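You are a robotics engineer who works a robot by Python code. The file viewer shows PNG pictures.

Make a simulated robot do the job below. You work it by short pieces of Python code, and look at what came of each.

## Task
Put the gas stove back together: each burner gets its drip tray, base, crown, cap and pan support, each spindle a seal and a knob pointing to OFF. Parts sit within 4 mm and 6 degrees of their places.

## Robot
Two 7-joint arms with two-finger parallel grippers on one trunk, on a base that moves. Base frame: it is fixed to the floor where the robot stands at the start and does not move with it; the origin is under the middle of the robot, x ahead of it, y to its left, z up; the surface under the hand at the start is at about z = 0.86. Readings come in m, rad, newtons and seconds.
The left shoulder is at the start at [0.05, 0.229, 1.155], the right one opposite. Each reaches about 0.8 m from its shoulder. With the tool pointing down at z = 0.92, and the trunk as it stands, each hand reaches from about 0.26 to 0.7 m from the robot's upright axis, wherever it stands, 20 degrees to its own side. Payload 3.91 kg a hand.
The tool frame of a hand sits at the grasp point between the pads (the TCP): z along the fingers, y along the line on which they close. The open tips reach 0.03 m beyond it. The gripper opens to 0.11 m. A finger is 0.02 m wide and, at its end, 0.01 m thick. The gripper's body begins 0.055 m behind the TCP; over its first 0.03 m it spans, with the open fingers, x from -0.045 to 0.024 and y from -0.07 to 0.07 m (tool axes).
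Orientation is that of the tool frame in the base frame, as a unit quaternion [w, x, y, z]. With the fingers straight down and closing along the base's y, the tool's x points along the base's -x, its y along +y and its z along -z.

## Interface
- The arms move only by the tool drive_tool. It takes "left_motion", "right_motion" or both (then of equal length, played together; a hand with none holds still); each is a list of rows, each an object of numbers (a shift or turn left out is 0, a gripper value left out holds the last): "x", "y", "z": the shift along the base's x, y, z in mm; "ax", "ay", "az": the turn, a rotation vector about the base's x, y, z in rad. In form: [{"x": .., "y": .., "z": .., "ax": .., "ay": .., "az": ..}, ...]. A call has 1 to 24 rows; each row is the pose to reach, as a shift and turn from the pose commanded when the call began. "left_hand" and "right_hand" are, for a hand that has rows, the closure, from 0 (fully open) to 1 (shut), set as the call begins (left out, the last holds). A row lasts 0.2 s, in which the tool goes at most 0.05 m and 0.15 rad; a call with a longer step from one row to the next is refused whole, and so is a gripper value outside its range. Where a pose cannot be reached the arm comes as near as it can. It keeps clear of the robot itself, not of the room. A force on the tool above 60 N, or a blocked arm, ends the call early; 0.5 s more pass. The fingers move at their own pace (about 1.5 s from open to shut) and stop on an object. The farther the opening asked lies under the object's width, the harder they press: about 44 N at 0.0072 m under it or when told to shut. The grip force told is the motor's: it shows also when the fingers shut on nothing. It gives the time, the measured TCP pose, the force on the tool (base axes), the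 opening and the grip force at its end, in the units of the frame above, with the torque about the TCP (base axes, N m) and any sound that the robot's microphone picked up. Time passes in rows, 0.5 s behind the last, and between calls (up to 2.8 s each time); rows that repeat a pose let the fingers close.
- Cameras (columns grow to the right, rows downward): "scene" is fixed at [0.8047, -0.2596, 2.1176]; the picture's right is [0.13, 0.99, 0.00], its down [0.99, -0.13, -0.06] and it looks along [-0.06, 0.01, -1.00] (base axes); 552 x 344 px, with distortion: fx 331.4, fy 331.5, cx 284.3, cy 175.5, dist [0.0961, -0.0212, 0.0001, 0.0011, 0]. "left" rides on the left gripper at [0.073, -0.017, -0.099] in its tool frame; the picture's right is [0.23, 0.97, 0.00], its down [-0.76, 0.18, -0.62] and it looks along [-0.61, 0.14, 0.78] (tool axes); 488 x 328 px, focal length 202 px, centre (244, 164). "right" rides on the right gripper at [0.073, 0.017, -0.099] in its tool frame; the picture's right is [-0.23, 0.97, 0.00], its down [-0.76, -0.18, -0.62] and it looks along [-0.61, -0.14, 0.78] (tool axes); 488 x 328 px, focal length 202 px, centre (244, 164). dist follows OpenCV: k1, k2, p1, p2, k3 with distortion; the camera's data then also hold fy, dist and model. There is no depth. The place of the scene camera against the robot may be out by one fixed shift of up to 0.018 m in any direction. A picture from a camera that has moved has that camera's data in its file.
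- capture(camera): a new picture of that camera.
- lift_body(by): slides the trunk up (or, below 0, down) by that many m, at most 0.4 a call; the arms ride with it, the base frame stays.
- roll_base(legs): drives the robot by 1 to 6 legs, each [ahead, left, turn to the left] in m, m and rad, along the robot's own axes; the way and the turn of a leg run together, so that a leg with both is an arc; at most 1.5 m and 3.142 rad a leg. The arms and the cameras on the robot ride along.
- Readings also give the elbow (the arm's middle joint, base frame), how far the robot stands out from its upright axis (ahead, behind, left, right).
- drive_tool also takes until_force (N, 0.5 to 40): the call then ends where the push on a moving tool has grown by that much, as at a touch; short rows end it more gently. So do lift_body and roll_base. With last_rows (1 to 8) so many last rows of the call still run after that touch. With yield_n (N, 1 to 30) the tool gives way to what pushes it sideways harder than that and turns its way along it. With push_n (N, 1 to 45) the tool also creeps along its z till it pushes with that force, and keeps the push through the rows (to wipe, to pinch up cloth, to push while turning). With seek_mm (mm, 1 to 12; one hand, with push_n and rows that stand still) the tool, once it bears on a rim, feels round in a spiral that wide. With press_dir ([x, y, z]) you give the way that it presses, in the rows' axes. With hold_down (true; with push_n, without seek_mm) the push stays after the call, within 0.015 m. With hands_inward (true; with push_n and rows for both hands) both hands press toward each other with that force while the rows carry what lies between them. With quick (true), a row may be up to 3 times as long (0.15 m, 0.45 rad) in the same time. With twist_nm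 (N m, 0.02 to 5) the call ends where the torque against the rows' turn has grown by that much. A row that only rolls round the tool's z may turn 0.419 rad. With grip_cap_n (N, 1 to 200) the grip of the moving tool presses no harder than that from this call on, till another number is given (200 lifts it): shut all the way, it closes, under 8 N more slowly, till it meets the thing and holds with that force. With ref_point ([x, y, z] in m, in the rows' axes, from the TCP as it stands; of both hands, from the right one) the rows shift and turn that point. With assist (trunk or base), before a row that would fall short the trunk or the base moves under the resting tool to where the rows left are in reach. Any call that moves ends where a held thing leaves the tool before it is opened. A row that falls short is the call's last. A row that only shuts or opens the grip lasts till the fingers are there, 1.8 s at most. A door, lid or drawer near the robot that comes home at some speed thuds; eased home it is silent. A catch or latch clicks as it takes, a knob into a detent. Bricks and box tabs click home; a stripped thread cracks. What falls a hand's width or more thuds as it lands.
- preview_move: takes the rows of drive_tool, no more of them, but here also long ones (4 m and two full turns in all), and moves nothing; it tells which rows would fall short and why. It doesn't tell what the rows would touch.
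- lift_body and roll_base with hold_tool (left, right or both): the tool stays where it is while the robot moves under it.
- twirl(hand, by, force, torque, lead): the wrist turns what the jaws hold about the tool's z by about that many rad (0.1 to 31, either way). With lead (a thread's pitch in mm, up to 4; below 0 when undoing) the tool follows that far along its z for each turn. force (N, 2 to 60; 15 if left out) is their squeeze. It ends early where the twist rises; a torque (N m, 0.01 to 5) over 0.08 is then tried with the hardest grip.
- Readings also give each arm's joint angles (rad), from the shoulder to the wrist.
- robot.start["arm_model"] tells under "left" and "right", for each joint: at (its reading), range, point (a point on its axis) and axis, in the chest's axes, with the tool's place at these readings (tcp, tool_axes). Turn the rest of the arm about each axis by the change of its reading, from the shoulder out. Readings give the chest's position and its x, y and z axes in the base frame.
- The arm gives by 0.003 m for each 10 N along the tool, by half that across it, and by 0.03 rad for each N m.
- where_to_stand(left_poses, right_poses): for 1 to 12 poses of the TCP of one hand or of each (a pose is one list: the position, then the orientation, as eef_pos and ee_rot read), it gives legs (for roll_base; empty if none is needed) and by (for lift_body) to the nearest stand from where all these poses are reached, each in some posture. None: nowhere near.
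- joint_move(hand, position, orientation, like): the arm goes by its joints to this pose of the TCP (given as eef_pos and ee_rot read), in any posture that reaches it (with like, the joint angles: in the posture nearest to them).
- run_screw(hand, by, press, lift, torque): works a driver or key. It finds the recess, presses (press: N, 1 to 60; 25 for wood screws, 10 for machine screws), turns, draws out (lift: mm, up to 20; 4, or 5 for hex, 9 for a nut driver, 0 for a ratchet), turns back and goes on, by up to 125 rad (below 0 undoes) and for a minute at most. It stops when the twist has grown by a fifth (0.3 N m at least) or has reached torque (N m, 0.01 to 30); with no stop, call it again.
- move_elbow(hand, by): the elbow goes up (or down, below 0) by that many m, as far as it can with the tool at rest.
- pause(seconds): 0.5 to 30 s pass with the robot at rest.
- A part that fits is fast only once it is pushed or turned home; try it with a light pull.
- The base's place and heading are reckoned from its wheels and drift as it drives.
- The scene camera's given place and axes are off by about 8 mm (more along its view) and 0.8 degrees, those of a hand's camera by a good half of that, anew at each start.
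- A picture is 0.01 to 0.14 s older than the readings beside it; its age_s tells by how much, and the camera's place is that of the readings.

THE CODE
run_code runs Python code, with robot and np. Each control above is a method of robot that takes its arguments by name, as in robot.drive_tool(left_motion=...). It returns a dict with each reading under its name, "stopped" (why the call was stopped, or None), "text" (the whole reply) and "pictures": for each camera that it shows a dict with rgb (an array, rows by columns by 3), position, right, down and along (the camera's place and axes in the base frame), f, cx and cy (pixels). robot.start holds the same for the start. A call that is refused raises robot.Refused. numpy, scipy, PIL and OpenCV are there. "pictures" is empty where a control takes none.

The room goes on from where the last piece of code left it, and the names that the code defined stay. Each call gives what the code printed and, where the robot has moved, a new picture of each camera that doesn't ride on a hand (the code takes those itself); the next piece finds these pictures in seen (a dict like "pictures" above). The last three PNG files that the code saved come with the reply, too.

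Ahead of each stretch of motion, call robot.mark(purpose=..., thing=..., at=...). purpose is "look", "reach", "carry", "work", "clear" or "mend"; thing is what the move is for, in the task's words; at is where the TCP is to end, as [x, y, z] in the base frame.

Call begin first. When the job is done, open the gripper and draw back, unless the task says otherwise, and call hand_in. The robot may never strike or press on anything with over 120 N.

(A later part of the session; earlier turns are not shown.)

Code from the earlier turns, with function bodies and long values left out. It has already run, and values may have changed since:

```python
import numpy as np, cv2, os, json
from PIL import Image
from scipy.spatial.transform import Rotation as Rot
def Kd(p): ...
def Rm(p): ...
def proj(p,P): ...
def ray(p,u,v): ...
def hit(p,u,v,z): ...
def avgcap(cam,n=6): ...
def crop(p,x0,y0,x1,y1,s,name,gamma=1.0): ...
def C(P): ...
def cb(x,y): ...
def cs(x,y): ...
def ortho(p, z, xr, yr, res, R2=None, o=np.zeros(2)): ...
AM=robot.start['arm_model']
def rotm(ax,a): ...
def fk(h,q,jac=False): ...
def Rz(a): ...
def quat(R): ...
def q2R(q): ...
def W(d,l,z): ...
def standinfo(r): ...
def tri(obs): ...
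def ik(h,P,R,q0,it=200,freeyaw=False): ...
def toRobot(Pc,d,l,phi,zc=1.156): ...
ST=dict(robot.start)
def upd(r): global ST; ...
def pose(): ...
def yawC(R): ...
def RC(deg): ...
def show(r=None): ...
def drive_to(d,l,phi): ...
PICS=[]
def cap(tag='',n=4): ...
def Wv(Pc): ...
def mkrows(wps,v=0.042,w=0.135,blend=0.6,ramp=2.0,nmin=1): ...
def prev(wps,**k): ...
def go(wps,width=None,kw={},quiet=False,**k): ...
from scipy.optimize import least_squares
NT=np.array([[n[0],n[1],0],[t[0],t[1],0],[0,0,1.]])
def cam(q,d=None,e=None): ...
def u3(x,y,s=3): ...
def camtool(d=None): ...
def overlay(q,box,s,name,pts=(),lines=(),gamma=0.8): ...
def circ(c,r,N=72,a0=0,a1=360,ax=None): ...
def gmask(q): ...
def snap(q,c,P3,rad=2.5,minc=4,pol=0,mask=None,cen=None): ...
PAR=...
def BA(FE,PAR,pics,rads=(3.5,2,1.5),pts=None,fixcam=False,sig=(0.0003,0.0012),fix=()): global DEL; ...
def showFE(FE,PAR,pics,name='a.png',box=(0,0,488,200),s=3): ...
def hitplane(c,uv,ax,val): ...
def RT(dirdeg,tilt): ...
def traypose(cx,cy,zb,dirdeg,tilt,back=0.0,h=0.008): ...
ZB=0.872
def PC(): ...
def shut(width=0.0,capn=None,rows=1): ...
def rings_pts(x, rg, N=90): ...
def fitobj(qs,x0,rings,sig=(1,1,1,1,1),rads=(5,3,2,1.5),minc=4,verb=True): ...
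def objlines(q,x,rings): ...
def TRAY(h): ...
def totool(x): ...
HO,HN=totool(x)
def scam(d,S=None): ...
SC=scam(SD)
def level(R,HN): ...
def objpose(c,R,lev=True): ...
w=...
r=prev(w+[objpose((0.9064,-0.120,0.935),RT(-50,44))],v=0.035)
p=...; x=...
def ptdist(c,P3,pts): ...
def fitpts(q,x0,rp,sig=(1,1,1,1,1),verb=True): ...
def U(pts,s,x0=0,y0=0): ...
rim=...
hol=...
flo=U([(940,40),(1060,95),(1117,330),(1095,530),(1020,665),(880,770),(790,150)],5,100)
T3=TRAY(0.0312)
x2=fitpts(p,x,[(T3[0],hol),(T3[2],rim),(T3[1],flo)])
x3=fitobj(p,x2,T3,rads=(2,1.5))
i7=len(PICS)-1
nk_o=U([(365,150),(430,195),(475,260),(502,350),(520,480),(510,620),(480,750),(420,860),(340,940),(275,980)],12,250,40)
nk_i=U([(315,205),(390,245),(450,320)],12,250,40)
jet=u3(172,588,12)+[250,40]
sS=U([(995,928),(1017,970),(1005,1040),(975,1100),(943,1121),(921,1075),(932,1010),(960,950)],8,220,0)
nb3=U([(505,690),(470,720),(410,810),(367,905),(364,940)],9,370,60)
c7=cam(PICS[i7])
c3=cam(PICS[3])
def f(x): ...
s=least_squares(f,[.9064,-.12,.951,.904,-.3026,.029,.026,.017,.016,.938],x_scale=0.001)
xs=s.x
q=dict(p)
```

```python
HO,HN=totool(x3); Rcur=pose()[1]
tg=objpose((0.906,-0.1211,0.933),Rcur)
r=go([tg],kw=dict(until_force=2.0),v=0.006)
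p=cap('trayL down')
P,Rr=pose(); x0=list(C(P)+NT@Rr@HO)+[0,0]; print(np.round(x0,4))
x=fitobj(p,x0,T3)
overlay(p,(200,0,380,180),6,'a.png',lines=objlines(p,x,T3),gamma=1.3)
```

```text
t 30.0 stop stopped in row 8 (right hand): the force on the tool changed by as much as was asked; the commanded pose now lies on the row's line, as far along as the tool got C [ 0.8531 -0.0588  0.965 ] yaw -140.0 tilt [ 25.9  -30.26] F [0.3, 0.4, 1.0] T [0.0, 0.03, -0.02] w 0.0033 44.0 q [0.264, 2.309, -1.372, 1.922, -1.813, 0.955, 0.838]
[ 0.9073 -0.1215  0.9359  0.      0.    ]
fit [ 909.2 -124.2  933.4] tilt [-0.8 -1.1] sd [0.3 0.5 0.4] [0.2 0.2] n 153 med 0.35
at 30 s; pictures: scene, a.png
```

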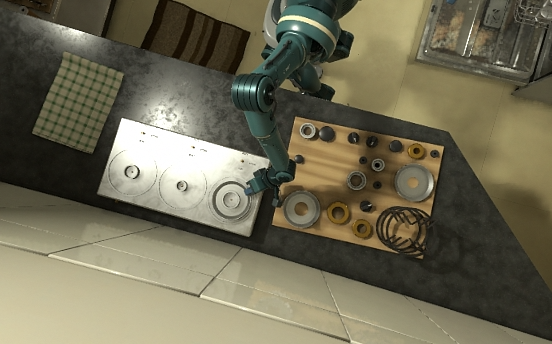

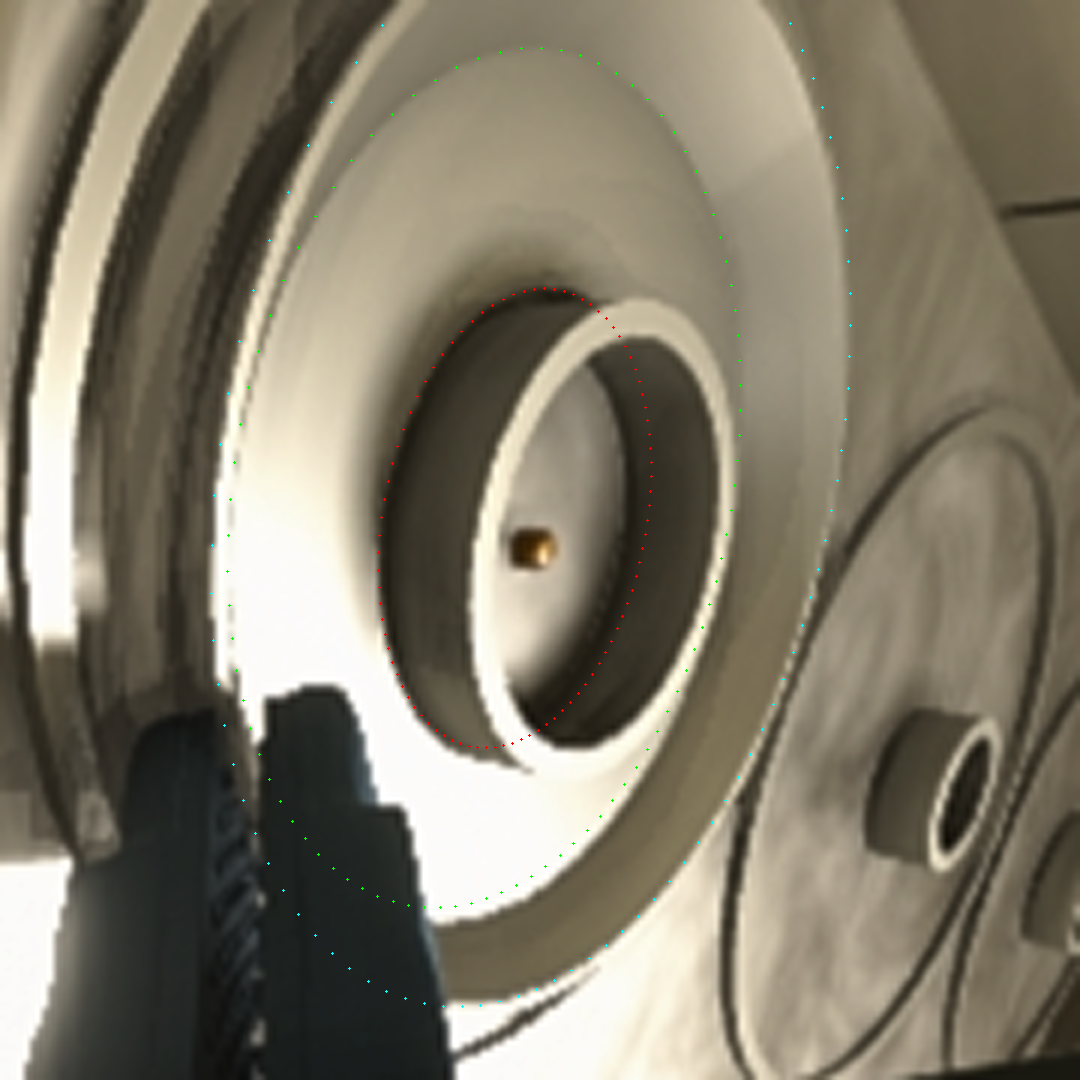

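```python
def mark(purpose,thing,Pc): robot.mark(purpose=purpose,thing=thing,at=[float(v) for v in Wv(Pc)])
ZS=0.936
P0=PC(); R0_=pose()[1]; zt=NT@R0_[:,2]
mark('clear','large drip tray',P0-0.03*zt)
shut(0.008)
a=traypose(PAR['tSx'],PAR['tSy'],ZB,45,40,0.033)
w=[(P0-0.035*zt,R0_),((0.80,0.02,1.02),RT(-35,42)),((0.66,0.30,1.01),RT(15,40)),(a[0]+[-0.005,-0.02,0.04],RT(40,40)),a]
r=prev(w+[traypose(PAR['tSx'],PAR['tSy'],ZB,45,40,0.0)],v=0.045)
if 'every row' in r['text']:
    mark('reach','small drip tray',traypose(PAR['tSx'],PAR['tSy'],ZB,45,40,0.0)[0])
    go(w,v=0.045,blend=0.4)
    p=cap('trayS pre')
    TS=[(0.0012,0.0192,0),(0.0012,0.0569,0),(0.0132,0.0688,0)]
    x=fitobj(p,[PAR['tSx'],PAR['tSy'],ZB],TS,sig=(1,1,0.0003,1e-4,1e-4),rads=(3,2,1.5))
    overlay(p,(0,0,488,240),3,'a.png',lines=objlines(p,x,TS))
```

```text
t 30.8 stop None C [ 0.853  -0.0603  0.968 ] yaw -140.1 tilt [ 25.63 -30.43] F [0.0, -3.4, 3.3] T [-0.15, 0.03, 0.0] w 0.0085 0.1 q [0.262, 2.309, -1.367, 1.916, -1.803, 0.96, 0.824]
17 rows: every row is in reach
t 34.4 stop None C [0.5949 0.4247 0.9263] yaw -45.0 tilt [26.08 25.83] F [0.1, 0.4, 0.2] T [-0.03, -0.02, 0.02] w 0.0092 0.0 q [-0.902, 2.288, 0.372, 1.967, -2.238, 0.965, 0.461]
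fit [671.5 498.  871.9] tilt [-0. -0.] sd [0.3 0.2 0.2] [0. 0.] n 199 med 0.38
at 34 s; pictures: scene, a.png
```

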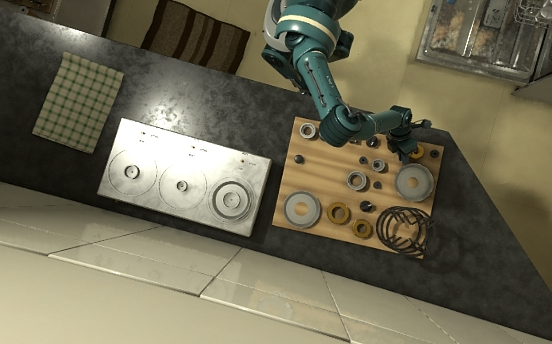

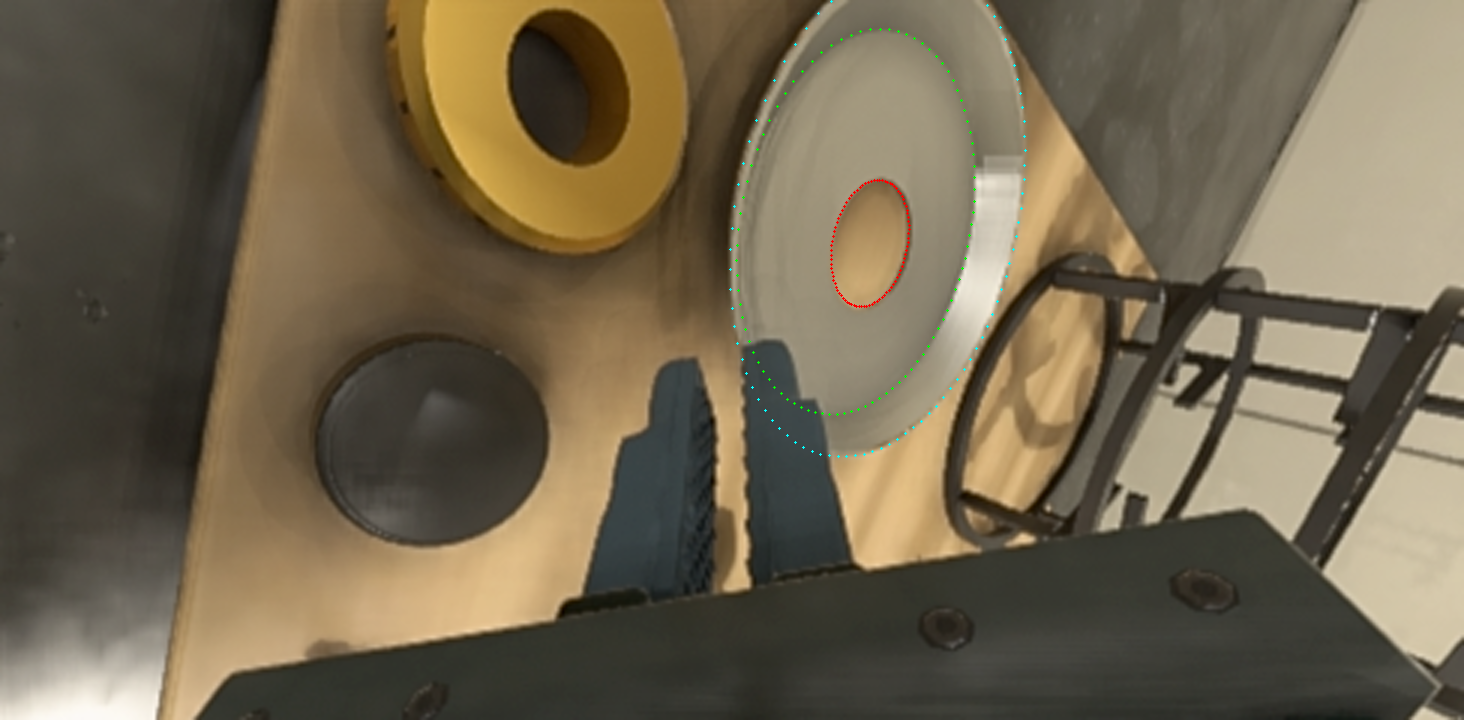

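```python
def picktray(cx,cy,dirdeg,name,dest):
    b=traypose(cx,cy,ZB,dirdeg,36,0.0,h=0.0072)
    go([b],kw=dict(until_force=2.0),v=0.01)
    shut(0.0)
    assert ST['right_gripper_force']>35 and 0.002<ST['right_gripper_width']<0.006
    mark('carry',name,dest)
picktray(x[0],x[1],45,'small drip tray',(0.853,-0.24,0.965))
HO=np.array([0.0,0.0387,0.0788]); HN=np.array([0,0.69,-0.723])
w=[objpose((0.668,0.495,0.93),RT(45,44)),objpose((0.70,0.42,0.985),RT(35,44)),objpose((0.82,0.2,1.0),RT(0,44)),objpose((0.89,-0.1,1.0),RT(-30,44)),objpose((0.9038,-0.28,0.99),RT(-45,44)),objpose((0.9038,-0.3015,0.968),RT(-45,44))]
r=prev(w+[objpose((0.9038,-0.3015,0.935),RT(-45,44))],v=0.042)
print(len(mkrows(w,v=0.042,blend=0.5)))
```

```text
t 36.6 stop stopped in row 6 (right hand): the force on the tool changed by as much as was asked; the commanded pose now lies on the row's line, as far along as the tool got C [0.6143 0.4402 0.9067] yaw -45.1 tilt [23.74 24.23] F [-0.3, 0.5, 0.2] T [0.0, 0.03, -0.01] w 0.0092 0.0 q [-0.969, 2.293, 0.377, 1.834, -2.157, 0.848, 0.368]
t 37.2 stop None C [0.613  0.4409 0.9066] yaw -44.6 tilt [23.93 24.39] F [0.6, 0.4, 2.0] T [0.09, -0.26, 0.1] w 0.0038 43.9 q [-0.967, 2.295, 0.375, 1.836, -2.161, 0.85, 0.365]
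22 rows: every row is in reach
22
at 37 s; pictures: scene
```

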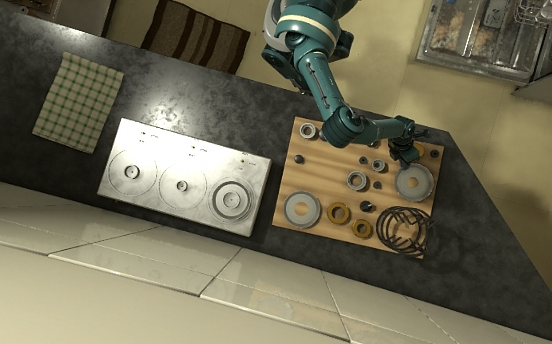

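```python
w=[objpose((0.666,0.493,0.925),RT(45,43)),objpose((0.675,0.41,0.985),RT(35,44)),objpose((0.80,0.2,1.0),RT(0,44)),objpose((0.89,-0.1,1.0),RT(-30,44)),objpose((0.9038,-0.28,0.99),RT(-45,44)),objpose((0.9038,-0.3015,0.966),RT(-45,44))]
r=prev(w,v=0.042,blend=0.5)
def heldx(): 
    P,Rr=pose(); nn=NT@Rr@HN
    return np.r_[C(P)+NT@Rr@HO,-nn[1],nn[0]]
if 'every row' in r['text']:
    go(w,v=0.042,blend=0.5)
    p=cap('trayS hover')
    TS=[(0.0012,0.0194,0),(0.0012,0.0569,0),(0.0132,0.0686,0)]
    print(heldx().round(4))
    x=fitobj(p,heldx(),TS)
    NS=[(0.0157,0.0185,0),(0.0157,0.014,0),(0.002,0.085,0),(0.002,0.080,0)]
    overlay(p,(160,0,380,180),7,'a.png',lines=objlines(p,x,TS)+objlines(p,np.array([0.9038,-0.3015,ZS,0,0]),NS),gamma=1.2)
    overlay(p,(0,0,488,240),3,'b.png',gamma=1.2)
```

```text
22 rows: every row is in reach
t 42.8 stop None C [ 0.8462 -0.244   0.9946] yaw -135.0 tilt [ 27.71 -27.61] F [-0.1, -0.2, -0.2] T [0.06, 0.03, -0.01] w 0.0035 44.3 q [-1.077, 0.367, 1.681, 1.868, -2.665, 1.655, -0.492]
[ 0.9043 -0.302   0.9634  0.0087  0.0061]
fit [ 904.  -303.9  961.9] tilt [1.3 1.1] sd [0.2 0.5 0.4] [0.2 0.2] n 187 med 0.22
at 43 s; pictures: scene, a.png, b.png
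```

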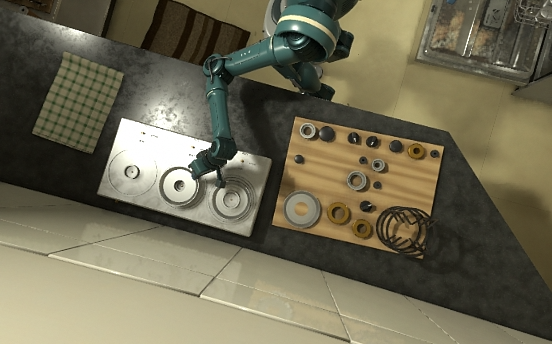

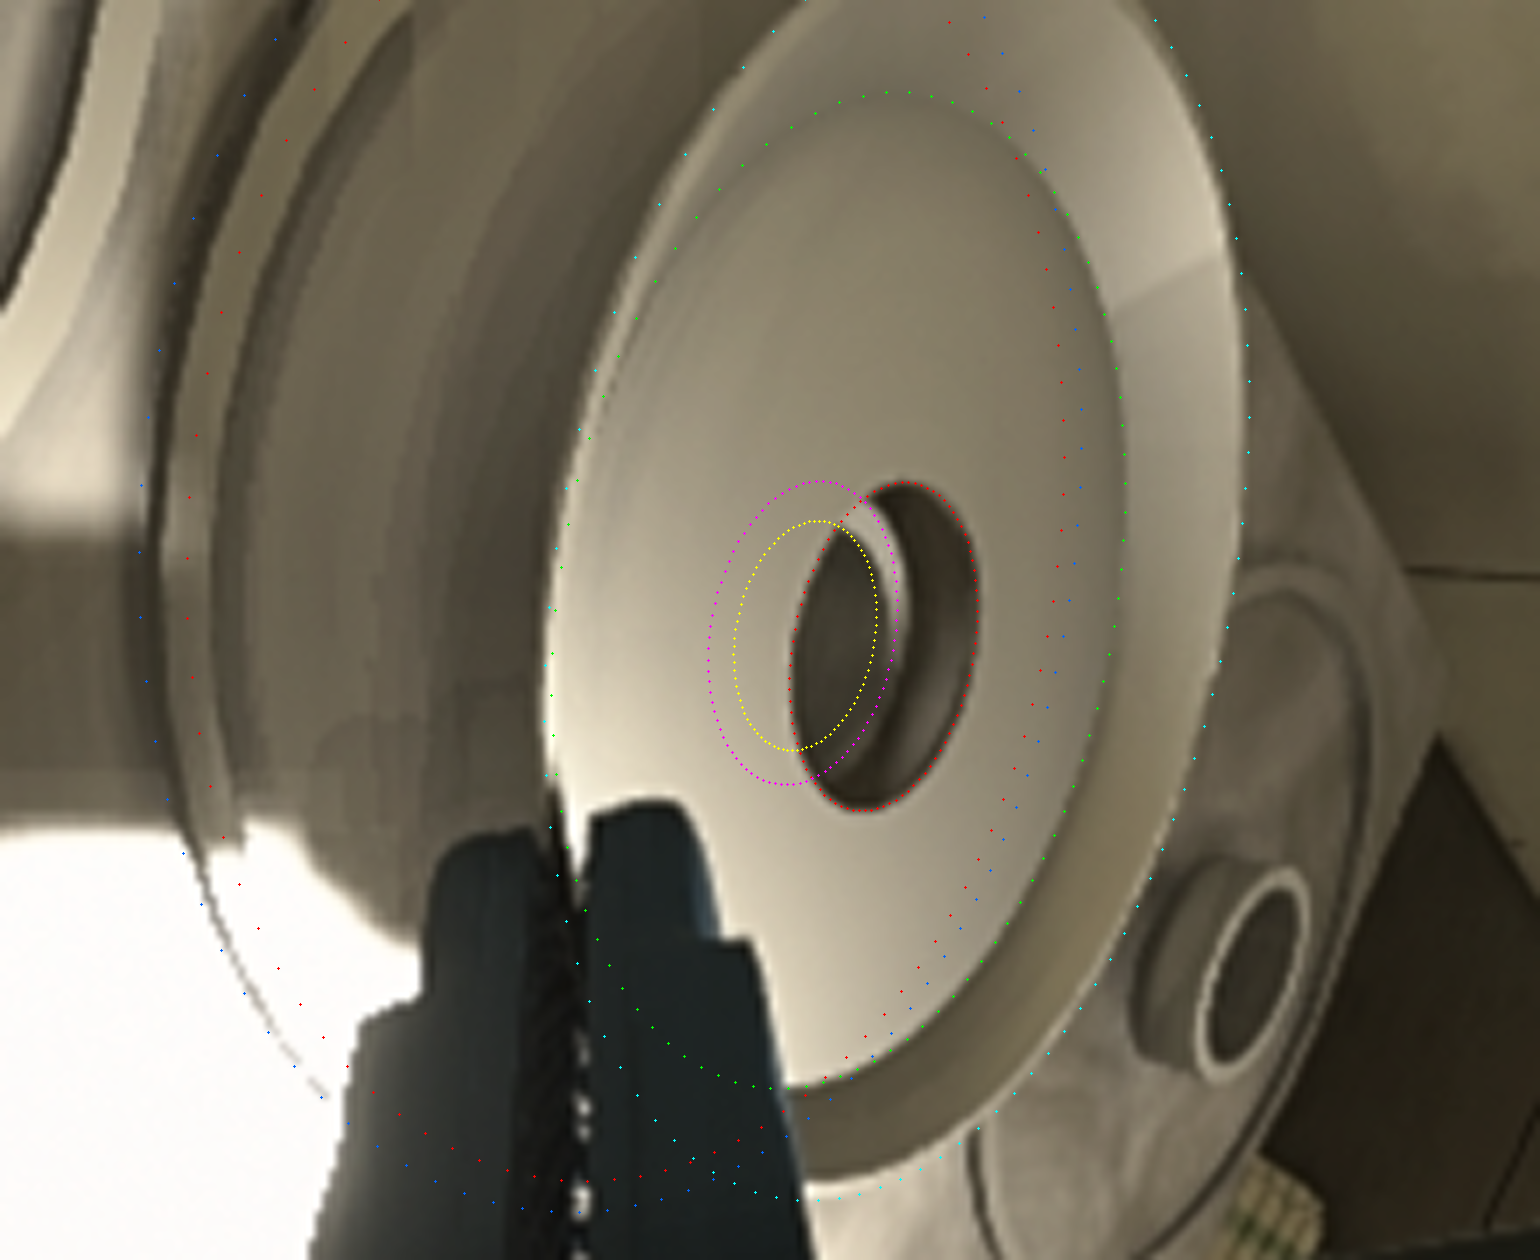

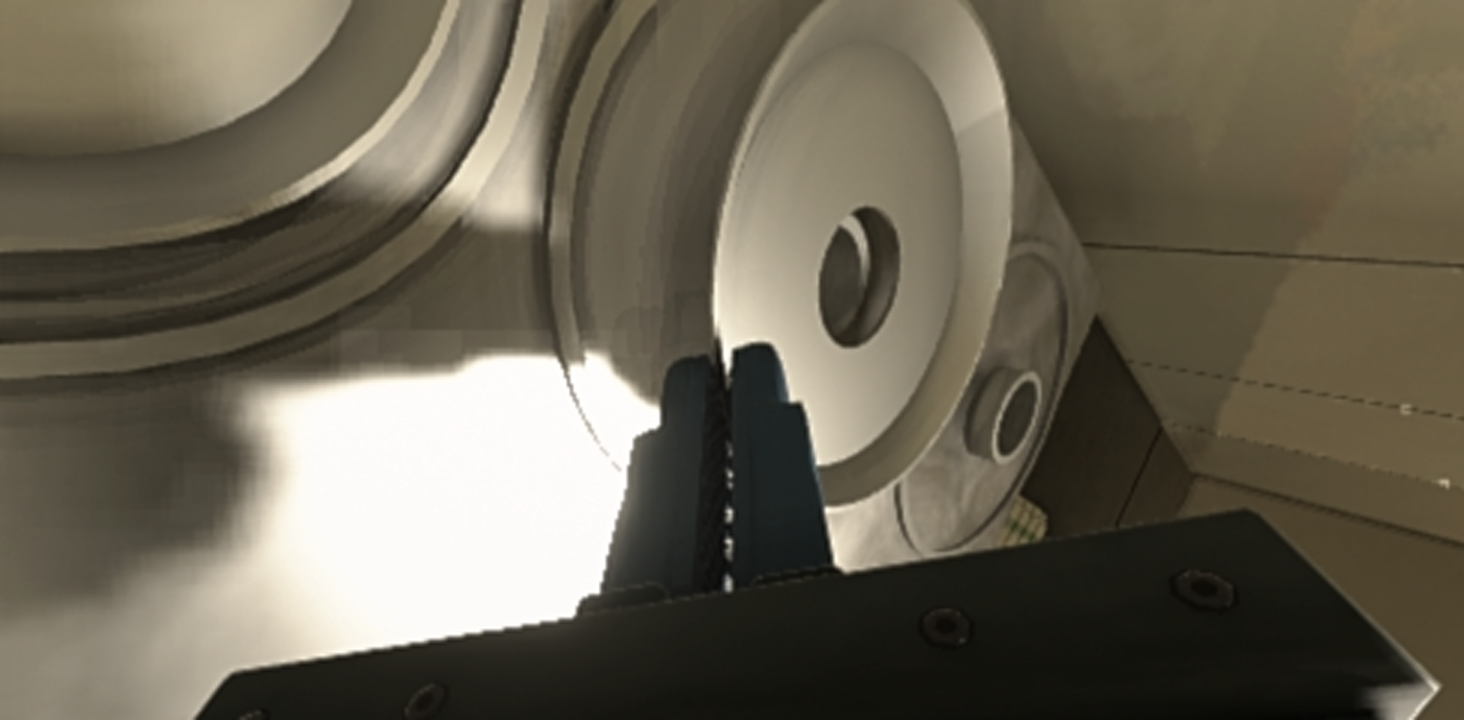

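```python
print('elbow',C(np.array(ST['right_elbow'])))
i9=len(PICS)-1; xT=x.copy()
xo=fitpts(p,[0.9038,-0.3015,ZS],[((0.0157,0.0183,0),U([(868,500),(895,535),(910,600),(900,670),(865,750),(825,785)],7,160)),((0.0157,0.0138,0),U([(845,527),(870,555),(888,610)],7,160))],sig=(1,1,1e-5,1e-5,1e-5))
xm=fitpts(p,[0.9028,-0.482,ZS],[((0.0157,0.0243,0),U([(1285,868),(1308,910),(1295,990),(1255,1060),(1218,1081),(1196,1030),(1215,950),(1250,890)],7,160))],sig=(1,1,0.001,1e-5,1e-5))
# the large neck, seen whole when its tray was down
p8=[q for q in PICS if q['tag']=='trayL down'][0]
for ro,ri in [(0.030,0.026),(0.0305,0.026),(0.0305,0.0265)]:
    xl=fitobj(p8,[.906,-.1211,ZS],[(0.0157,ro,-1),(0.0157,ri,1)],sig=(1,1,1,1e-5,1e-5),rads=(2.5,1.5))
overlay(p8,(250,30,340,150),9,'a.png',lines=objlines(p8,xl,[(0.0157,ro,-1),(0.0157,ri,1),(0,ro,0)]))
q=dict(p); q['rgb']=np.clip((p['rgb'].astype(float)-20)*2,0,255).astype(np.uint8)
overlay(q,(255,60,310,125),14,'b.png',lines=objlines(p,xo,[(0.0157,0.0183,0),(0.0157,0.0138,0)]),gamma=1)
```

```text
elbow [ 0.49534088 -0.2610572   1.0228    ]
fit [ 904.4 -304.7  936. ] tilt [-0.  0.] res [-0.1 -0.1 -0.1  0.3 -0.2 -0.5 -0.5  0.4  0.1]
fit [ 901.8 -483.1  936.4] tilt [-0.  0.] res [-0.1 -0.  -0.5 -0.4 -0.  -0.1 -0.3 -0.3]
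fit [ 906.2 -119.5  937.4] tilt [-0. -0.] sd [0.2 0.4 0.3] [0. 0.] n 169 med 0.14
fit [ 906.4 -120.6  936.7] tilt [-0.  0.] sd [0.1 0.4 0.2] [0. 0.] n 169 med 0.11
fit [ 906.9 -122.1  935.7] tilt [-0. -0.] sd [0.2 0.4 0.3] [0. 0.] n 169 med 0.23
at 43 s; pictures: a.png, b.png
```

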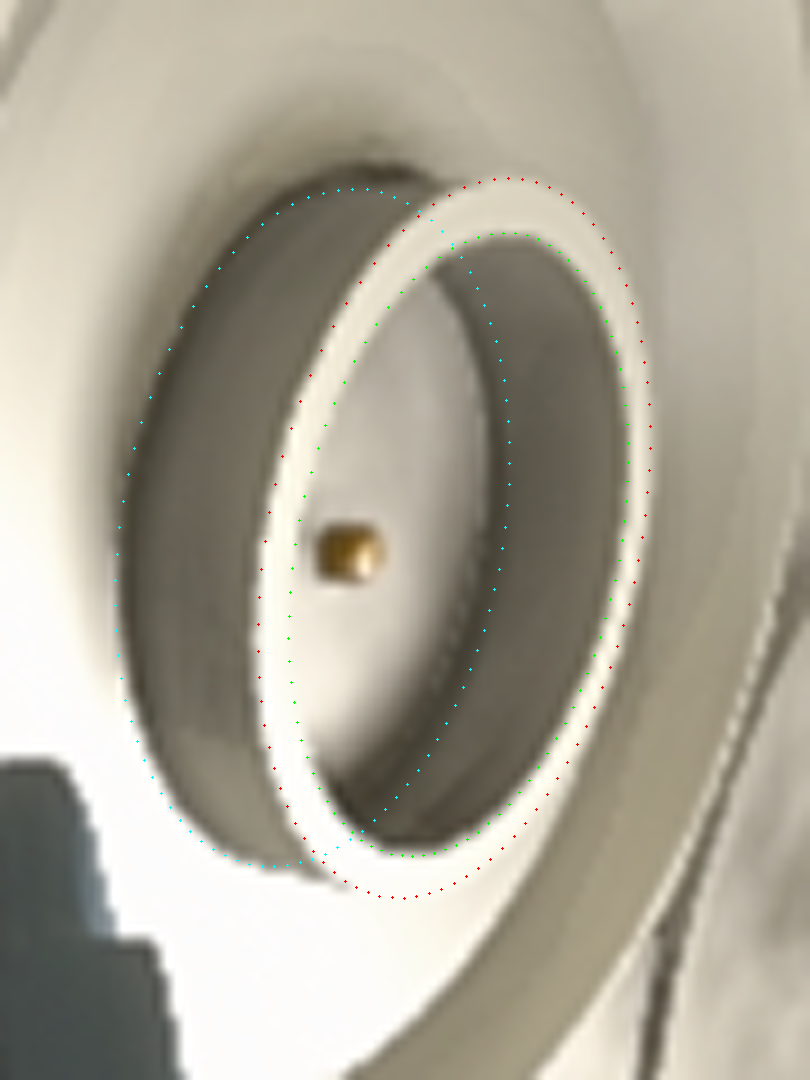

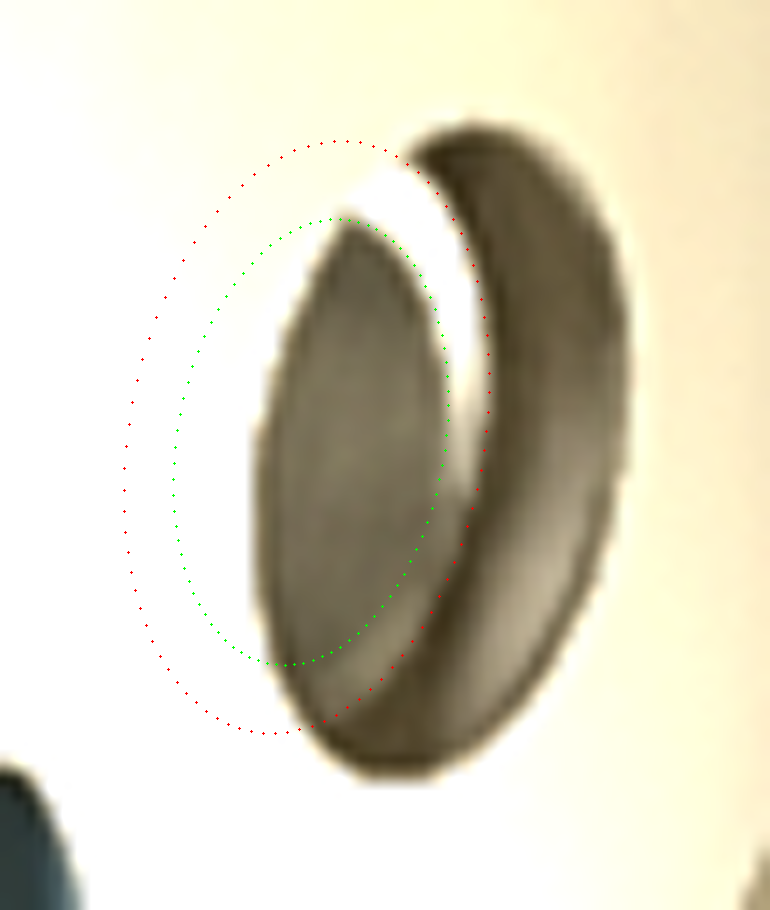

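```python
HO,HN=totool(xT); Rcur=pose()[1]
r=go([objpose((0.904,-0.3034,0.957),Rcur),objpose((0.904,-0.3034,0.933),Rcur)],kw=dict(until_force=1.8),v=0.006)
p=cap('trayS down'); print(heldx().round(4),C(np.array(ST['right_elbow'])))
NS=[(0.0157,0.0185,-1),(0.0157,0.014,1)]
xl=fitobj(p,[.904,-.303,ZS],NS,sig=(1,1,1,1e-5,1e-5),rads=(2.5,1.5))
overlay(p,(200,0,380,180),6,'a.png',lines=objlines(p,heldx(),TS)+objlines(p,xl,NS),gamma=1.3)
```

```text
t 45.1 stop stopped in row 8 (right hand): the force on the tool changed by as much as was asked; the commanded pose now lies on the row's line, as far along as the tool got C [ 0.8449 -0.2436  0.9656] yaw -135.3 tilt [ 28.21 -28.7 ] F [-0.1, 0.8, 0.0] T [0.06, 0.06, 0.01] w 0.0035 44.7 q [-1.045, 0.333, 1.597, 1.873, -2.737, 1.59, -0.449]
[ 0.9029 -0.3044  0.9352  0.      0.0034] [ 0.48844813 -0.25959776  1.0112    ]
fit [ 901.9 -301.1  937.2] tilt [-0.  0.] sd [0.2 0.6 0.4] [0. 0.] n 180 med 0.09
at 45 s; pictures: scene, a.png
```

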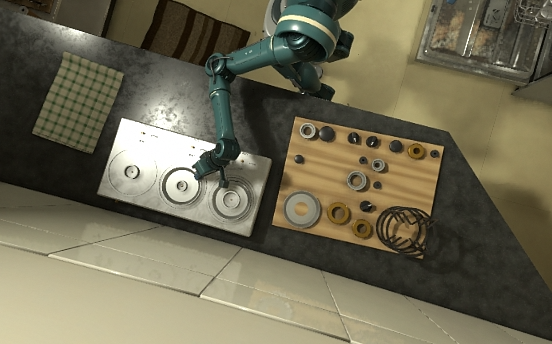

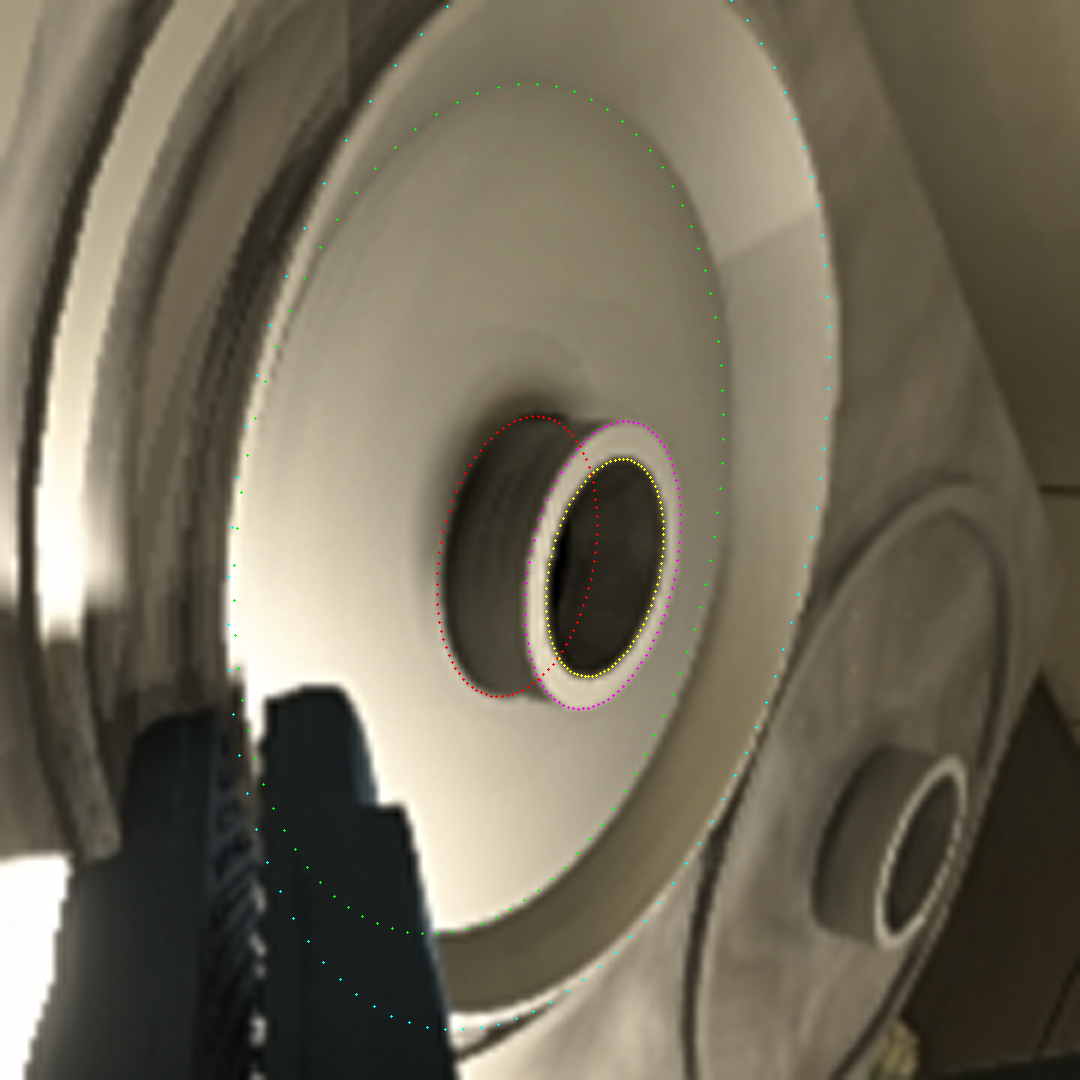

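```python
def chest():
    return np.array(ST['chest position']),np.array(ST['chest axes']).T
def sim(Ps,Rs,q0,k=0.0,sub=4,pw=5,ch=None):
    cp,cR=chest() if ch is None else ch; q=np.array(q0,float); rg=np.array(AM['right']['range']); mid=rg.mean(1); hw=(rg[:,1]-rg[:,0])/2
    out=[]
    for P,R in zip(Ps,Rs):
        P=cR.T@(P-cp); R=cR.T@R
        for it in range(sub):
            p_,Rt,J,pts=fk('right',q,True)
            e=np.r_[P-p_,Rot.from_matrix(R@Rt.T).as_rotvec()]*(1/(sub-it))
            free=np.ones(7)
            for _ in range(3):
                Jf=J*free; Ji=Jf.T@np.linalg.inv(Jf@Jf.T+1e-5*np.eye(6))
                dq=Ji@e+(np.diag(free)-Ji@Jf)@(-k*((q-mid)/hw)**pw)/sub
                bad=((q+dq<rg[:,0]+.03)&(dq<0))|((q+dq>rg[:,1]-.03)&(dq>0))
                if not (bad&(free>0)).any(): break
                free[bad]=0
            q=q+dq
        p_,Rt,J,pts=fk('right',q,True)
        out.append(np.r_[q,C(cR@pts[3]+cp),np.linalg.norm(P-p_)])
    return np.array(out)
def rows2poses(rows,P0,R0):
    return [P0+np.array([r['x'],r['y'],r['z']])/1e3 for r in rows],[Rot.from_rotvec([r['ax'],r['ay'],r['az']]).as_matrix()@R0 for r in rows]
def simfrom(qpic,q0,w,kk,**k):
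    global ST
    sv=dict(ST); ST['right_eef_pos']=qpic['P']; ST['right_ee_rot']=quat(qpic['R'])
    rows=mkrows(w,**k); ST=sv
    return sim(*rows2poses(rows,qpic['P'],qpic['R']),q0,kk)
HOs,HNs=HO,HN
HO=np.array([0.0,0.0387,0.0788]); HN=np.array([0,0.69,-0.723])
tests=[(PICS[0],[-0.326,2.194,0.63,1.939,-0.946,1.553,-2.48],[((0.60,0.27,1.09),0)],[0.084,1.957,0.072,1.984,-1.155,1.56,-1.248]),
(PICS[1],[0.084,1.957,0.072,1.984,-1.155,1.56,-1.248],[((0.645,0.19,1.03),-90)],[0.499,2.217,-0.684,2.154,-1.126,1.208,0.033]),
(PICS[2],[0.499,2.217,-0.684,2.154,-1.126,1.208,0.033],[traypose(.7095,.1708,.8714,-15,38,0.033)],[-0.562,2.192,0.007,2.377,-1.861,1.396,1.307]),
(PICS[6],[-0.375,2.169,-0.164,2.363,-1.869,1.363,1.182],[objpose((0.775,0.165,0.975),RT(-22,44)),objpose((0.87,0.05,0.985),RT(-38,44)),objpose((0.9064,-0.10,0.985),RT(-50,44)),objpose((0.9064,-0.120,0.968),RT(-50,44))],[0.288,2.398,-1.353,1.944,-1.752,0.962,0.761]),
(PICS[8],[0.262,2.309,-1.367,1.916,-1.803,0.96,0.824],[((0.80,0.02,1.02),RT(-35,42)),((0.66,0.30,1.01),RT(15,40)),(a[0]+[-0.005,-0.02,0.04],RT(40,40)),a],[-0.902,2.288,0.372,1.967,-2.238,0.965,0.461]),
(PICS[9],[-0.902,2.288,0.372,1.967,-2.238,0.965,0.461],[objpose((0.666,0.493,0.925),RT(45,43)),objpose((0.675,0.41,0.985),RT(35,44)),objpose((0.80,0.2,1.0),RT(0,44)),objpose((0.89,-0.1,1.0),RT(-30,44)),objpose((0.9038,-0.28,0.99),RT(-45,44)),objpose((0.9038,-0.3015,0.966),RT(-45,44))],[-1.077,0.367,1.681,1.868,-2.665,1.655,-0.492])]
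HO,HN=HOs,HNs
print([q['tag'] for q in PICS])
for qp,q0,w,qe in tests:
    print('real',np.array(qe))
    for kk in [0,0.05,0.2]:
        o=simfrom(qp,q0,w,kk); print('  ',kk,o[-1,:7].round(2),'min elbow z',o[:,9].min().round(3),'err',o[:,10].max().round(3))
```

```text
['arrive', 'in1', 'in2', 'trayL pre', 'trayL at', 'trayL shut', 'trayL lifted', 'trayL hover', 'trayL down', 'trayS pre', 'trayS hover', 'trayS down']
real [ 0.084  1.957  0.072  1.984 -1.155  1.56  -1.248]
   0 [ 0.1   1.94  0.07  1.99 -1.16  1.57 -1.25] min elbow z 1.272 err 0.0
   0.05 [ 0.1   1.96  0.06  1.99 -1.15  1.55 -1.25] min elbow z 1.277 err 0.0
   0.2 [ 0.1   2.01  0.02  1.99 -1.12  1.51 -1.28] min elbow z 1.289 err 0.0
real [ 0.499  2.217 -0.684  2.154 -1.126  1.208  0.033]
   0 [ 0.47  2.22 -0.67  2.15 -1.12  1.19  0.04] min elbow z 1.27 err 0.0
   0.05 [ 0.46  2.23 -0.67  2.15 -1.11  1.18  0.03] min elbow z 1.273 err 0.0
   0.2 [ 0.46  2.23 -0.67  2.15 -1.11  1.18  0.03] min elbow z 1.278 err 0.0
real [-0.562  2.192  0.007  2.377 -1.861  1.396  1.307]
   0 [-0.58  2.17  0.03  2.37 -1.88  1.42  1.31] min elbow z 1.292 err 0.0
   0.05 [-0.58  2.15  0.04  2.37 -1.88  1.44  1.3 ] min elbow z 1.288 err 0.0
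   0.2 [-0.59  2.12  0.05  2.37 -1.89  1.47  1.29] min elbow z 1.28 err 0.0
real [ 0.288  2.398 -1.353  1.944 -1.752  0.962  0.761]
   0 [ 0.27  2.38 -1.33  1.92 -1.72  0.98  0.73] min elbow z 1.314 err 0.0
   0.05 [ 0.29  2.38 -1.34  1.92 -1.73  0.99  0.72] min elbow z 1.313 err 0.0
   0.2 [ 0.34  2.37 -1.34  1.92 -1.75  1.03  0.72] min elbow z 1.313 err 0.0
real [-0.902  2.288  0.372  1.967 -2.238  0.965  0.461]
   0 [-0.84  2.39  0.25  1.97 -2.22  0.87  0.55] min elbow z 1.295 err 0.0
   0.05 [-0.86  2.35  0.29  1.97 -2.23  0.91  0.52] min elbow z 1.287 err 0.0
   0.2 [-0.88  2.3   0.34  1.97 -2.24  0.94  0.48] min elbow z 1.277 err 0.0
real [-1.077  0.367  1.681  1.868 -2.665  1.655 -0.492]
   0 [ 1.57  2.53 -1.5   1.81 -2.3   1.63 -0.06] min elbow z 1.16 err 0.095
   0.05 [ 1.61  2.53 -1.48  1.8  -2.32  1.66 -0.1 ] min elbow z 1.15 err 0.096
   0.2 [ 1.53  2.53 -1.53  1.84 -2.3   1.6  -0.  ] min elbow z 1.168 err 0.094
at 45 s; pictures: none, as the robot has not moved
```

```python
def simw(w,kk=0.08,every=3,**k):
    rows=mkrows(w,**k); o=sim(*rows2poses(rows,*pose()),ST['right_joint angles'],kk)
    if every: print(np.r_[o[::every],o[-1:]].round(2))
    print('rows',len(rows),'min elbow z',o[:,9].min().round(3),'max err',o[:,10].max().round(4),'max dq',np.abs(np.diff(o[:,:7],axis=0)).max().round(2) if len(o)>1 else 0)
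    return o
P0=PC(); R0_=pose()[1]; zt=NT@R0_[:,2]
aM=traypose(PAR['tMx'],PAR['tMy'],ZB,-20,38,0.033)
w=[(P0-0.035*zt,R0_),((0.81,-0.14,1.03),RT(-38,42)),((0.80,0.08,1.02),RT(-25,40)),aM]
w2=[objpose((0.873,0.128,0.99),RT(-22,44)),objpose((0.89,-0.1,1.0),RT(-35,44)),objpose((0.902,-0.46,0.99),RT(-45,44)),objpose((0.902,-0.483,0.936),RT(-45,44))]
o=simw(w+w2)
```

```text
[[-1.05  0.33  1.61  1.91 -2.73  1.63 -0.45  0.49 -0.26  1.01  0.  ]
 [-1.05  0.46  1.65  2.15 -2.61  1.91 -0.38  0.52 -0.25  1.03  0.  ]
 [-1.12  0.73  1.47  2.19 -2.5   1.98 -0.09  0.59 -0.22  1.06  0.01]
 [-1.08  1.06  1.22  2.13 -2.42  1.97  0.18  0.66 -0.14  1.09  0.  ]
 [-0.99  1.25  1.04  2.05 -2.42  1.97  0.3   0.68 -0.09  1.1   0.  ]
 [-1.08  0.93  1.3   2.1  -2.57  1.97  0.04  0.64 -0.17  1.07  0.02]
 [-1.12  0.63  1.54  2.15 -2.6   1.95 -0.19  0.57 -0.23  1.05  0.  ]
 [-1.12  0.38  1.7   2.03 -2.61  1.74 -0.46  0.5  -0.27  1.04  0.  ]
 [-1.12  0.28  1.84  1.76 -2.58  1.52 -0.73  0.47 -0.28  1.03  0.  ]
 [-1.08  0.27  1.87  1.45 -2.6   1.27 -0.91  0.47 -0.27  1.02  0.  ]
 [-1.07  0.26  1.86  1.43 -2.61  1.25 -0.92  0.47 -0.27  1.02  0.  ]]
rows 29 min elbow z 1.014 max err 0.023 max dq 0.15
at 45 s; pictures: none, as the robot has not moved
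```

```python
def ikC(Pc,R,q0):
    cp,cR=chest(); return ik('right',cR.T@(Wv(Pc)-cp),cR.T@R,q0)
def jpath(qa,qb,N=9):
    cp,cR=chest()
    for s_ in np.linspace(0,1,N):
        q=np.array(qa)*(1-s_)+np.array(qb)*s_; p_,Rt,J,pts=fk('right',q,True)
        tipc=C(cR@(p_+0.03*Rt[:,2])+cp)
        print(round(s_,2),'tip',tipc.round(3),'z',(NT@cR@Rt[:,2]).round(2),'elbow',C(cR@pts[3]+cp).round(2),'wrist',C(cR@pts[5]+cp).round(2))
o=simw([(P0-0.035*zt,R0_),((0.81,-0.19,1.04),RT(-42,42))],every=0); qa=o[-1,:7]; print(qa.round(2))
for dd in [-30,-45]:
    aM=traypose(PAR['tMx'],PAR['tMy'],ZB,dd,38,0.11)
    qb,er,mg=ikC(aM[0],aM[1],[-0.3,2.2,-0.2,2.1,-1.8,1.3,1.0]); print(aM[0].round(3),qb.round(2),er,mg)
    jpath(qa,qb)
```

```text
rows 5 min elbow z 1.014 max err 0.0001 max dq 0.1
[-1.1   0.4   1.76  2.09 -2.58  1.89 -0.45]
[0.744 0.204 0.99 ] [-0.17  2.15 -0.33  1.99 -1.67  1.39  0.88] 2.5589376332604516e-16 0.4157982003419809
0.0 tip [ 0.825 -0.203  1.018] z [ 0.5  -0.45 -0.74] elbow [ 0.51 -0.26  1.03] wrist [ 0.72 -0.1   1.18]
0.12 tip [ 0.85  -0.045  0.968] z [ 0.52 -0.18 -0.83] elbow [ 0.57 -0.22  1.02] wrist [ 0.74 -0.    1.15]
0.25 tip [0.828 0.097 0.943] z [ 0.47  0.02 -0.88] elbow [ 0.62 -0.17  1.03] wrist [0.72 0.09 1.14]
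0.38 tip [0.779 0.202 0.932] z [ 0.39  0.13 -0.91] elbow [ 0.66 -0.11  1.05] wrist [0.69 0.17 1.13]
0.5 tip [0.729 0.263 0.925] z [ 0.34  0.14 -0.93] elbow [ 0.69 -0.06  1.09] wrist [0.65 0.23 1.13]
0.62 tip [0.696 0.285 0.919] z [ 0.34  0.08 -0.94] elbow [ 0.7  -0.02  1.14] wrist [0.62 0.27 1.13]
0.75 tip [0.693 0.277 0.918] z [ 0.39 -0.03 -0.92] elbow [0.7  0.01 1.19] wrist [0.61 0.28 1.12]
0.88 tip [0.718 0.245 0.932] z [ 0.47 -0.16 -0.87] elbow [0.68 0.02 1.25] wrist [0.61 0.28 1.12]
1.0 tip [0.76  0.195 0.967] z [ 0.53 -0.31 -0.79] elbow [0.66 0.02 1.32] wrist [0.64 0.26 1.14]
[0.767 0.235 0.99 ] [-0.46  2.17 -0.11  1.68 -1.47  1.45  0.91] 1.8619006149354548e-16 0.39346401917691765
0.0 tip [ 0.825 -0.203  1.018] z [ 0.5  -0.45 -0.74] elbow [ 0.51 -0.26  1.03] wrist [ 0.72 -0.1   1.18]
0.12 tip [ 0.853 -0.061  0.969] z [ 0.49 -0.21 -0.84] elbow [ 0.57 -0.22  1.03] wrist [ 0.74 -0.01  1.15]
0.25 tip [0.84  0.068 0.938] z [ 0.42 -0.05 -0.91] elbow [ 0.62 -0.18  1.04] wrist [0.75 0.08 1.14]
0.38 tip [0.803 0.165 0.919] z [ 0.33  0.01 -0.94] elbow [ 0.66 -0.12  1.06] wrist [0.73 0.16 1.13]
0.5 tip [0.762 0.225 0.906] z [ 0.27 -0.01 -0.96] elbow [ 0.69 -0.07  1.1 ] wrist [0.7  0.23 1.12]
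0.62 tip [0.734 0.253 0.9  ] z [ 0.26 -0.1  -0.96] elbow [ 0.7  -0.02  1.14] wrist [0.68 0.27 1.11]
0.75 tip [0.729 0.256 0.903] z [ 0.3  -0.21 -0.93] elbow [0.7  0.02 1.19] wrist [0.66 0.3  1.11]
0.88 tip [0.747 0.244 0.924] z [ 0.36 -0.33 -0.87] elbow [0.68 0.05 1.25] wrist [0.67 0.32 1.12]
1.0 tip [0.78  0.222 0.967] z [ 0.44 -0.44 -0.79] elbow [0.65 0.07 1.3 ] wrist [0.68 0.32 1.14]
at 45 s; pictures: none, as the robot has not moved
```

```python
aM=traypose(PAR['tMx'],PAR['tMy'],ZB,-60,38,0.033); print(aM[0])
w=[(P0-0.03*zt,R0_),((0.835,-0.15,1.02),RT(-50,42)),((0.84,0.15,1.005),RT(-60,40)),aM]
o=simw(w,every=1)
prev(w)
```

```text
[0.82215156 0.21817992 0.92964468]
[[-1.05  0.34  1.6   1.9  -2.73  1.63 -0.44  0.49 -0.26  1.01  0.  ]
 [-1.05  0.37  1.62  1.96 -2.72  1.74 -0.4   0.5  -0.26  1.02  0.  ]
 [-1.04  0.47  1.62  1.99 -2.71  1.88 -0.33  0.53 -0.25  1.02  0.  ]
 [-1.1   0.58  1.58  1.99 -2.64  1.97 -0.17  0.56 -0.24  1.04  0.  ]
 [-1.1   0.66  1.5   1.94 -2.62  1.97 -0.06  0.58 -0.23  1.05  0.02]
 [-1.1   0.77  1.41  1.88 -2.6   1.97  0.06  0.6  -0.21  1.06  0.04]
 [-1.1   0.89  1.32  1.8  -2.55  1.97  0.19  0.63 -0.18  1.07  0.05]
 [-1.1   1.04  1.24  1.71 -2.47  1.97  0.33  0.65 -0.15  1.09  0.06]
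 [-1.1   1.19  1.16  1.62 -2.36  1.97  0.46  0.68 -0.11  1.11  0.06]
 [-1.1   1.34  1.09  1.54 -2.25  1.97  0.57  0.69 -0.07  1.12  0.05]
 [-1.1   1.48  1.04  1.47 -2.14  1.97  0.67  0.7  -0.04  1.14  0.04]
 [-1.1   1.56  1.    1.46 -2.04  1.97  0.76  0.7  -0.01  1.15  0.01]
 [-1.11  1.64  0.92  1.44 -1.95  1.9   0.85  0.7   0.01  1.16  0.  ]
 [-1.11  1.73  0.8   1.38 -1.85  1.8   0.9   0.7   0.03  1.17  0.  ]
 [-1.12  1.77  0.75  1.36 -1.81  1.76  0.91  0.7   0.04  1.18  0.  ]
 [-1.12  1.77  0.75  1.36 -1.81  1.76  0.91  0.7   0.04  1.18  0.  ]]
rows 15 min elbow z 1.014 max err 0.0564 max dq 0.16
15 rows: right hand would fall short: row 6, 7, 8, 9, 10, 11, 12, 13, 14, 15 (row 6: joint 1, 6 at its end (1 is at the shoulder); short by 0.039 m and 0.017 rad; another posture of the arm reaches the last pose; with assist the robot looks for a place from which the rows are in reach)
at 45 s; pictures: scene
```

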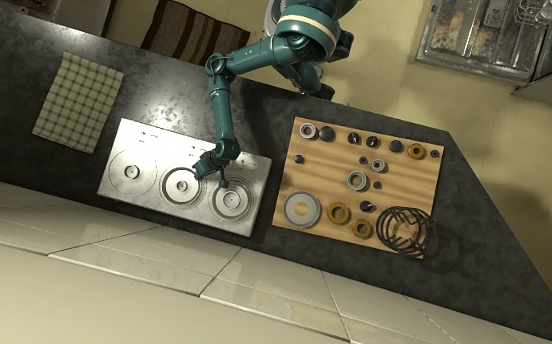

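```python
def box_of(q,c,r): 
    uv=proj(cam(q),np.r_[circ(c,r),circ(np.array(c)-[0,0,0.025],r)]); lo=np.maximum(uv.min(0)-4,0); hi=uv.max(0)+4
    return (lo[0],lo[1],hi[0],hi[1])
def tile(ims,name,cols=3):
    h=max(i.shape[0] for i in ims); w=max(i.shape[1] for i in ims)
    ims=[np.pad(i,((0,h-i.shape[0]),(0,w-i.shape[1]),(0,0))) for i in ims]
    while len(ims)%cols: ims.append(np.zeros_like(ims[0]))
    Image.fromarray(np.vstack([np.hstack(ims[i:i+cols]) for i in range(0,len(ims),cols)])).save(name)
ims=[]
for i,k,r in [(0,'bL',.035),(1,'bL',.035),(1,'bM',.0294),(2,'bM',.0294),(0,'bS',.0232),(1,'bS',.0232)]:
    q=PICS[i]; c=np.array([PAR[k+'x'],PAR[k+'y'],.8955]); b=box_of(q,c,r+.003); s=int(520/max(b[2]-b[0],b[3]-b[1]))
    ims.append(overlay(q,b,s,None,lines=[proj(cam(q),circ(c,r,36)),proj(cam(q),circ(c-[0,0,.0235],r-0.0135,36)),proj(cam(q),circ(c-[0,0,.014],r,36))],gamma=1.0))
tile(ims,'a.png')
for dd in [0]:
    w=[(P0-0.03*zt,R0_),((0.82,-0.15,1.02),RT(-25,38)),((0.77,0.12,1.01),RT(5,20)),((0.72,0.296,0.975),-80)]
    o=simw(w,every=2); prev(w)
```

```text
[[-1.05  0.33  1.61  1.91 -2.72  1.62 -0.45  0.49 -0.26  1.01  0.  ]
 [-1.07  0.35  1.67  2.05 -2.58  1.71 -0.54  0.49 -0.26  1.02  0.  ]
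 [-1.06  0.44  1.7   2.13 -2.42  1.8  -0.61  0.52 -0.25  1.03  0.  ]
 [-1.02  0.58  1.61  2.18 -2.32  1.9  -0.55  0.56 -0.23  1.03  0.  ]
 [-0.97  0.75  1.5   2.18 -2.22  1.96 -0.47  0.6  -0.2   1.04  0.  ]
 [-0.91  0.95  1.36  2.11 -2.1   1.95 -0.39  0.64 -0.15  1.05  0.  ]
 [-0.84  1.17  1.16  1.97 -1.94  1.88 -0.24  0.68 -0.1   1.08  0.  ]
 [-0.81  1.44  0.94  1.77 -1.71  1.7  -0.16  0.7  -0.04  1.13  0.  ]
 [-0.82  1.6   0.83  1.64 -1.55  1.57 -0.17  0.7  -0.    1.16  0.  ]
 [-0.82  1.6   0.83  1.64 -1.55  1.57 -0.17  0.7  -0.    1.16  0.  ]]
rows 17 min elbow z 1.015 max err 0.0002 max dq 0.14
17 rows: every row is in reach
at 45 s; pictures: scene, a.png
```

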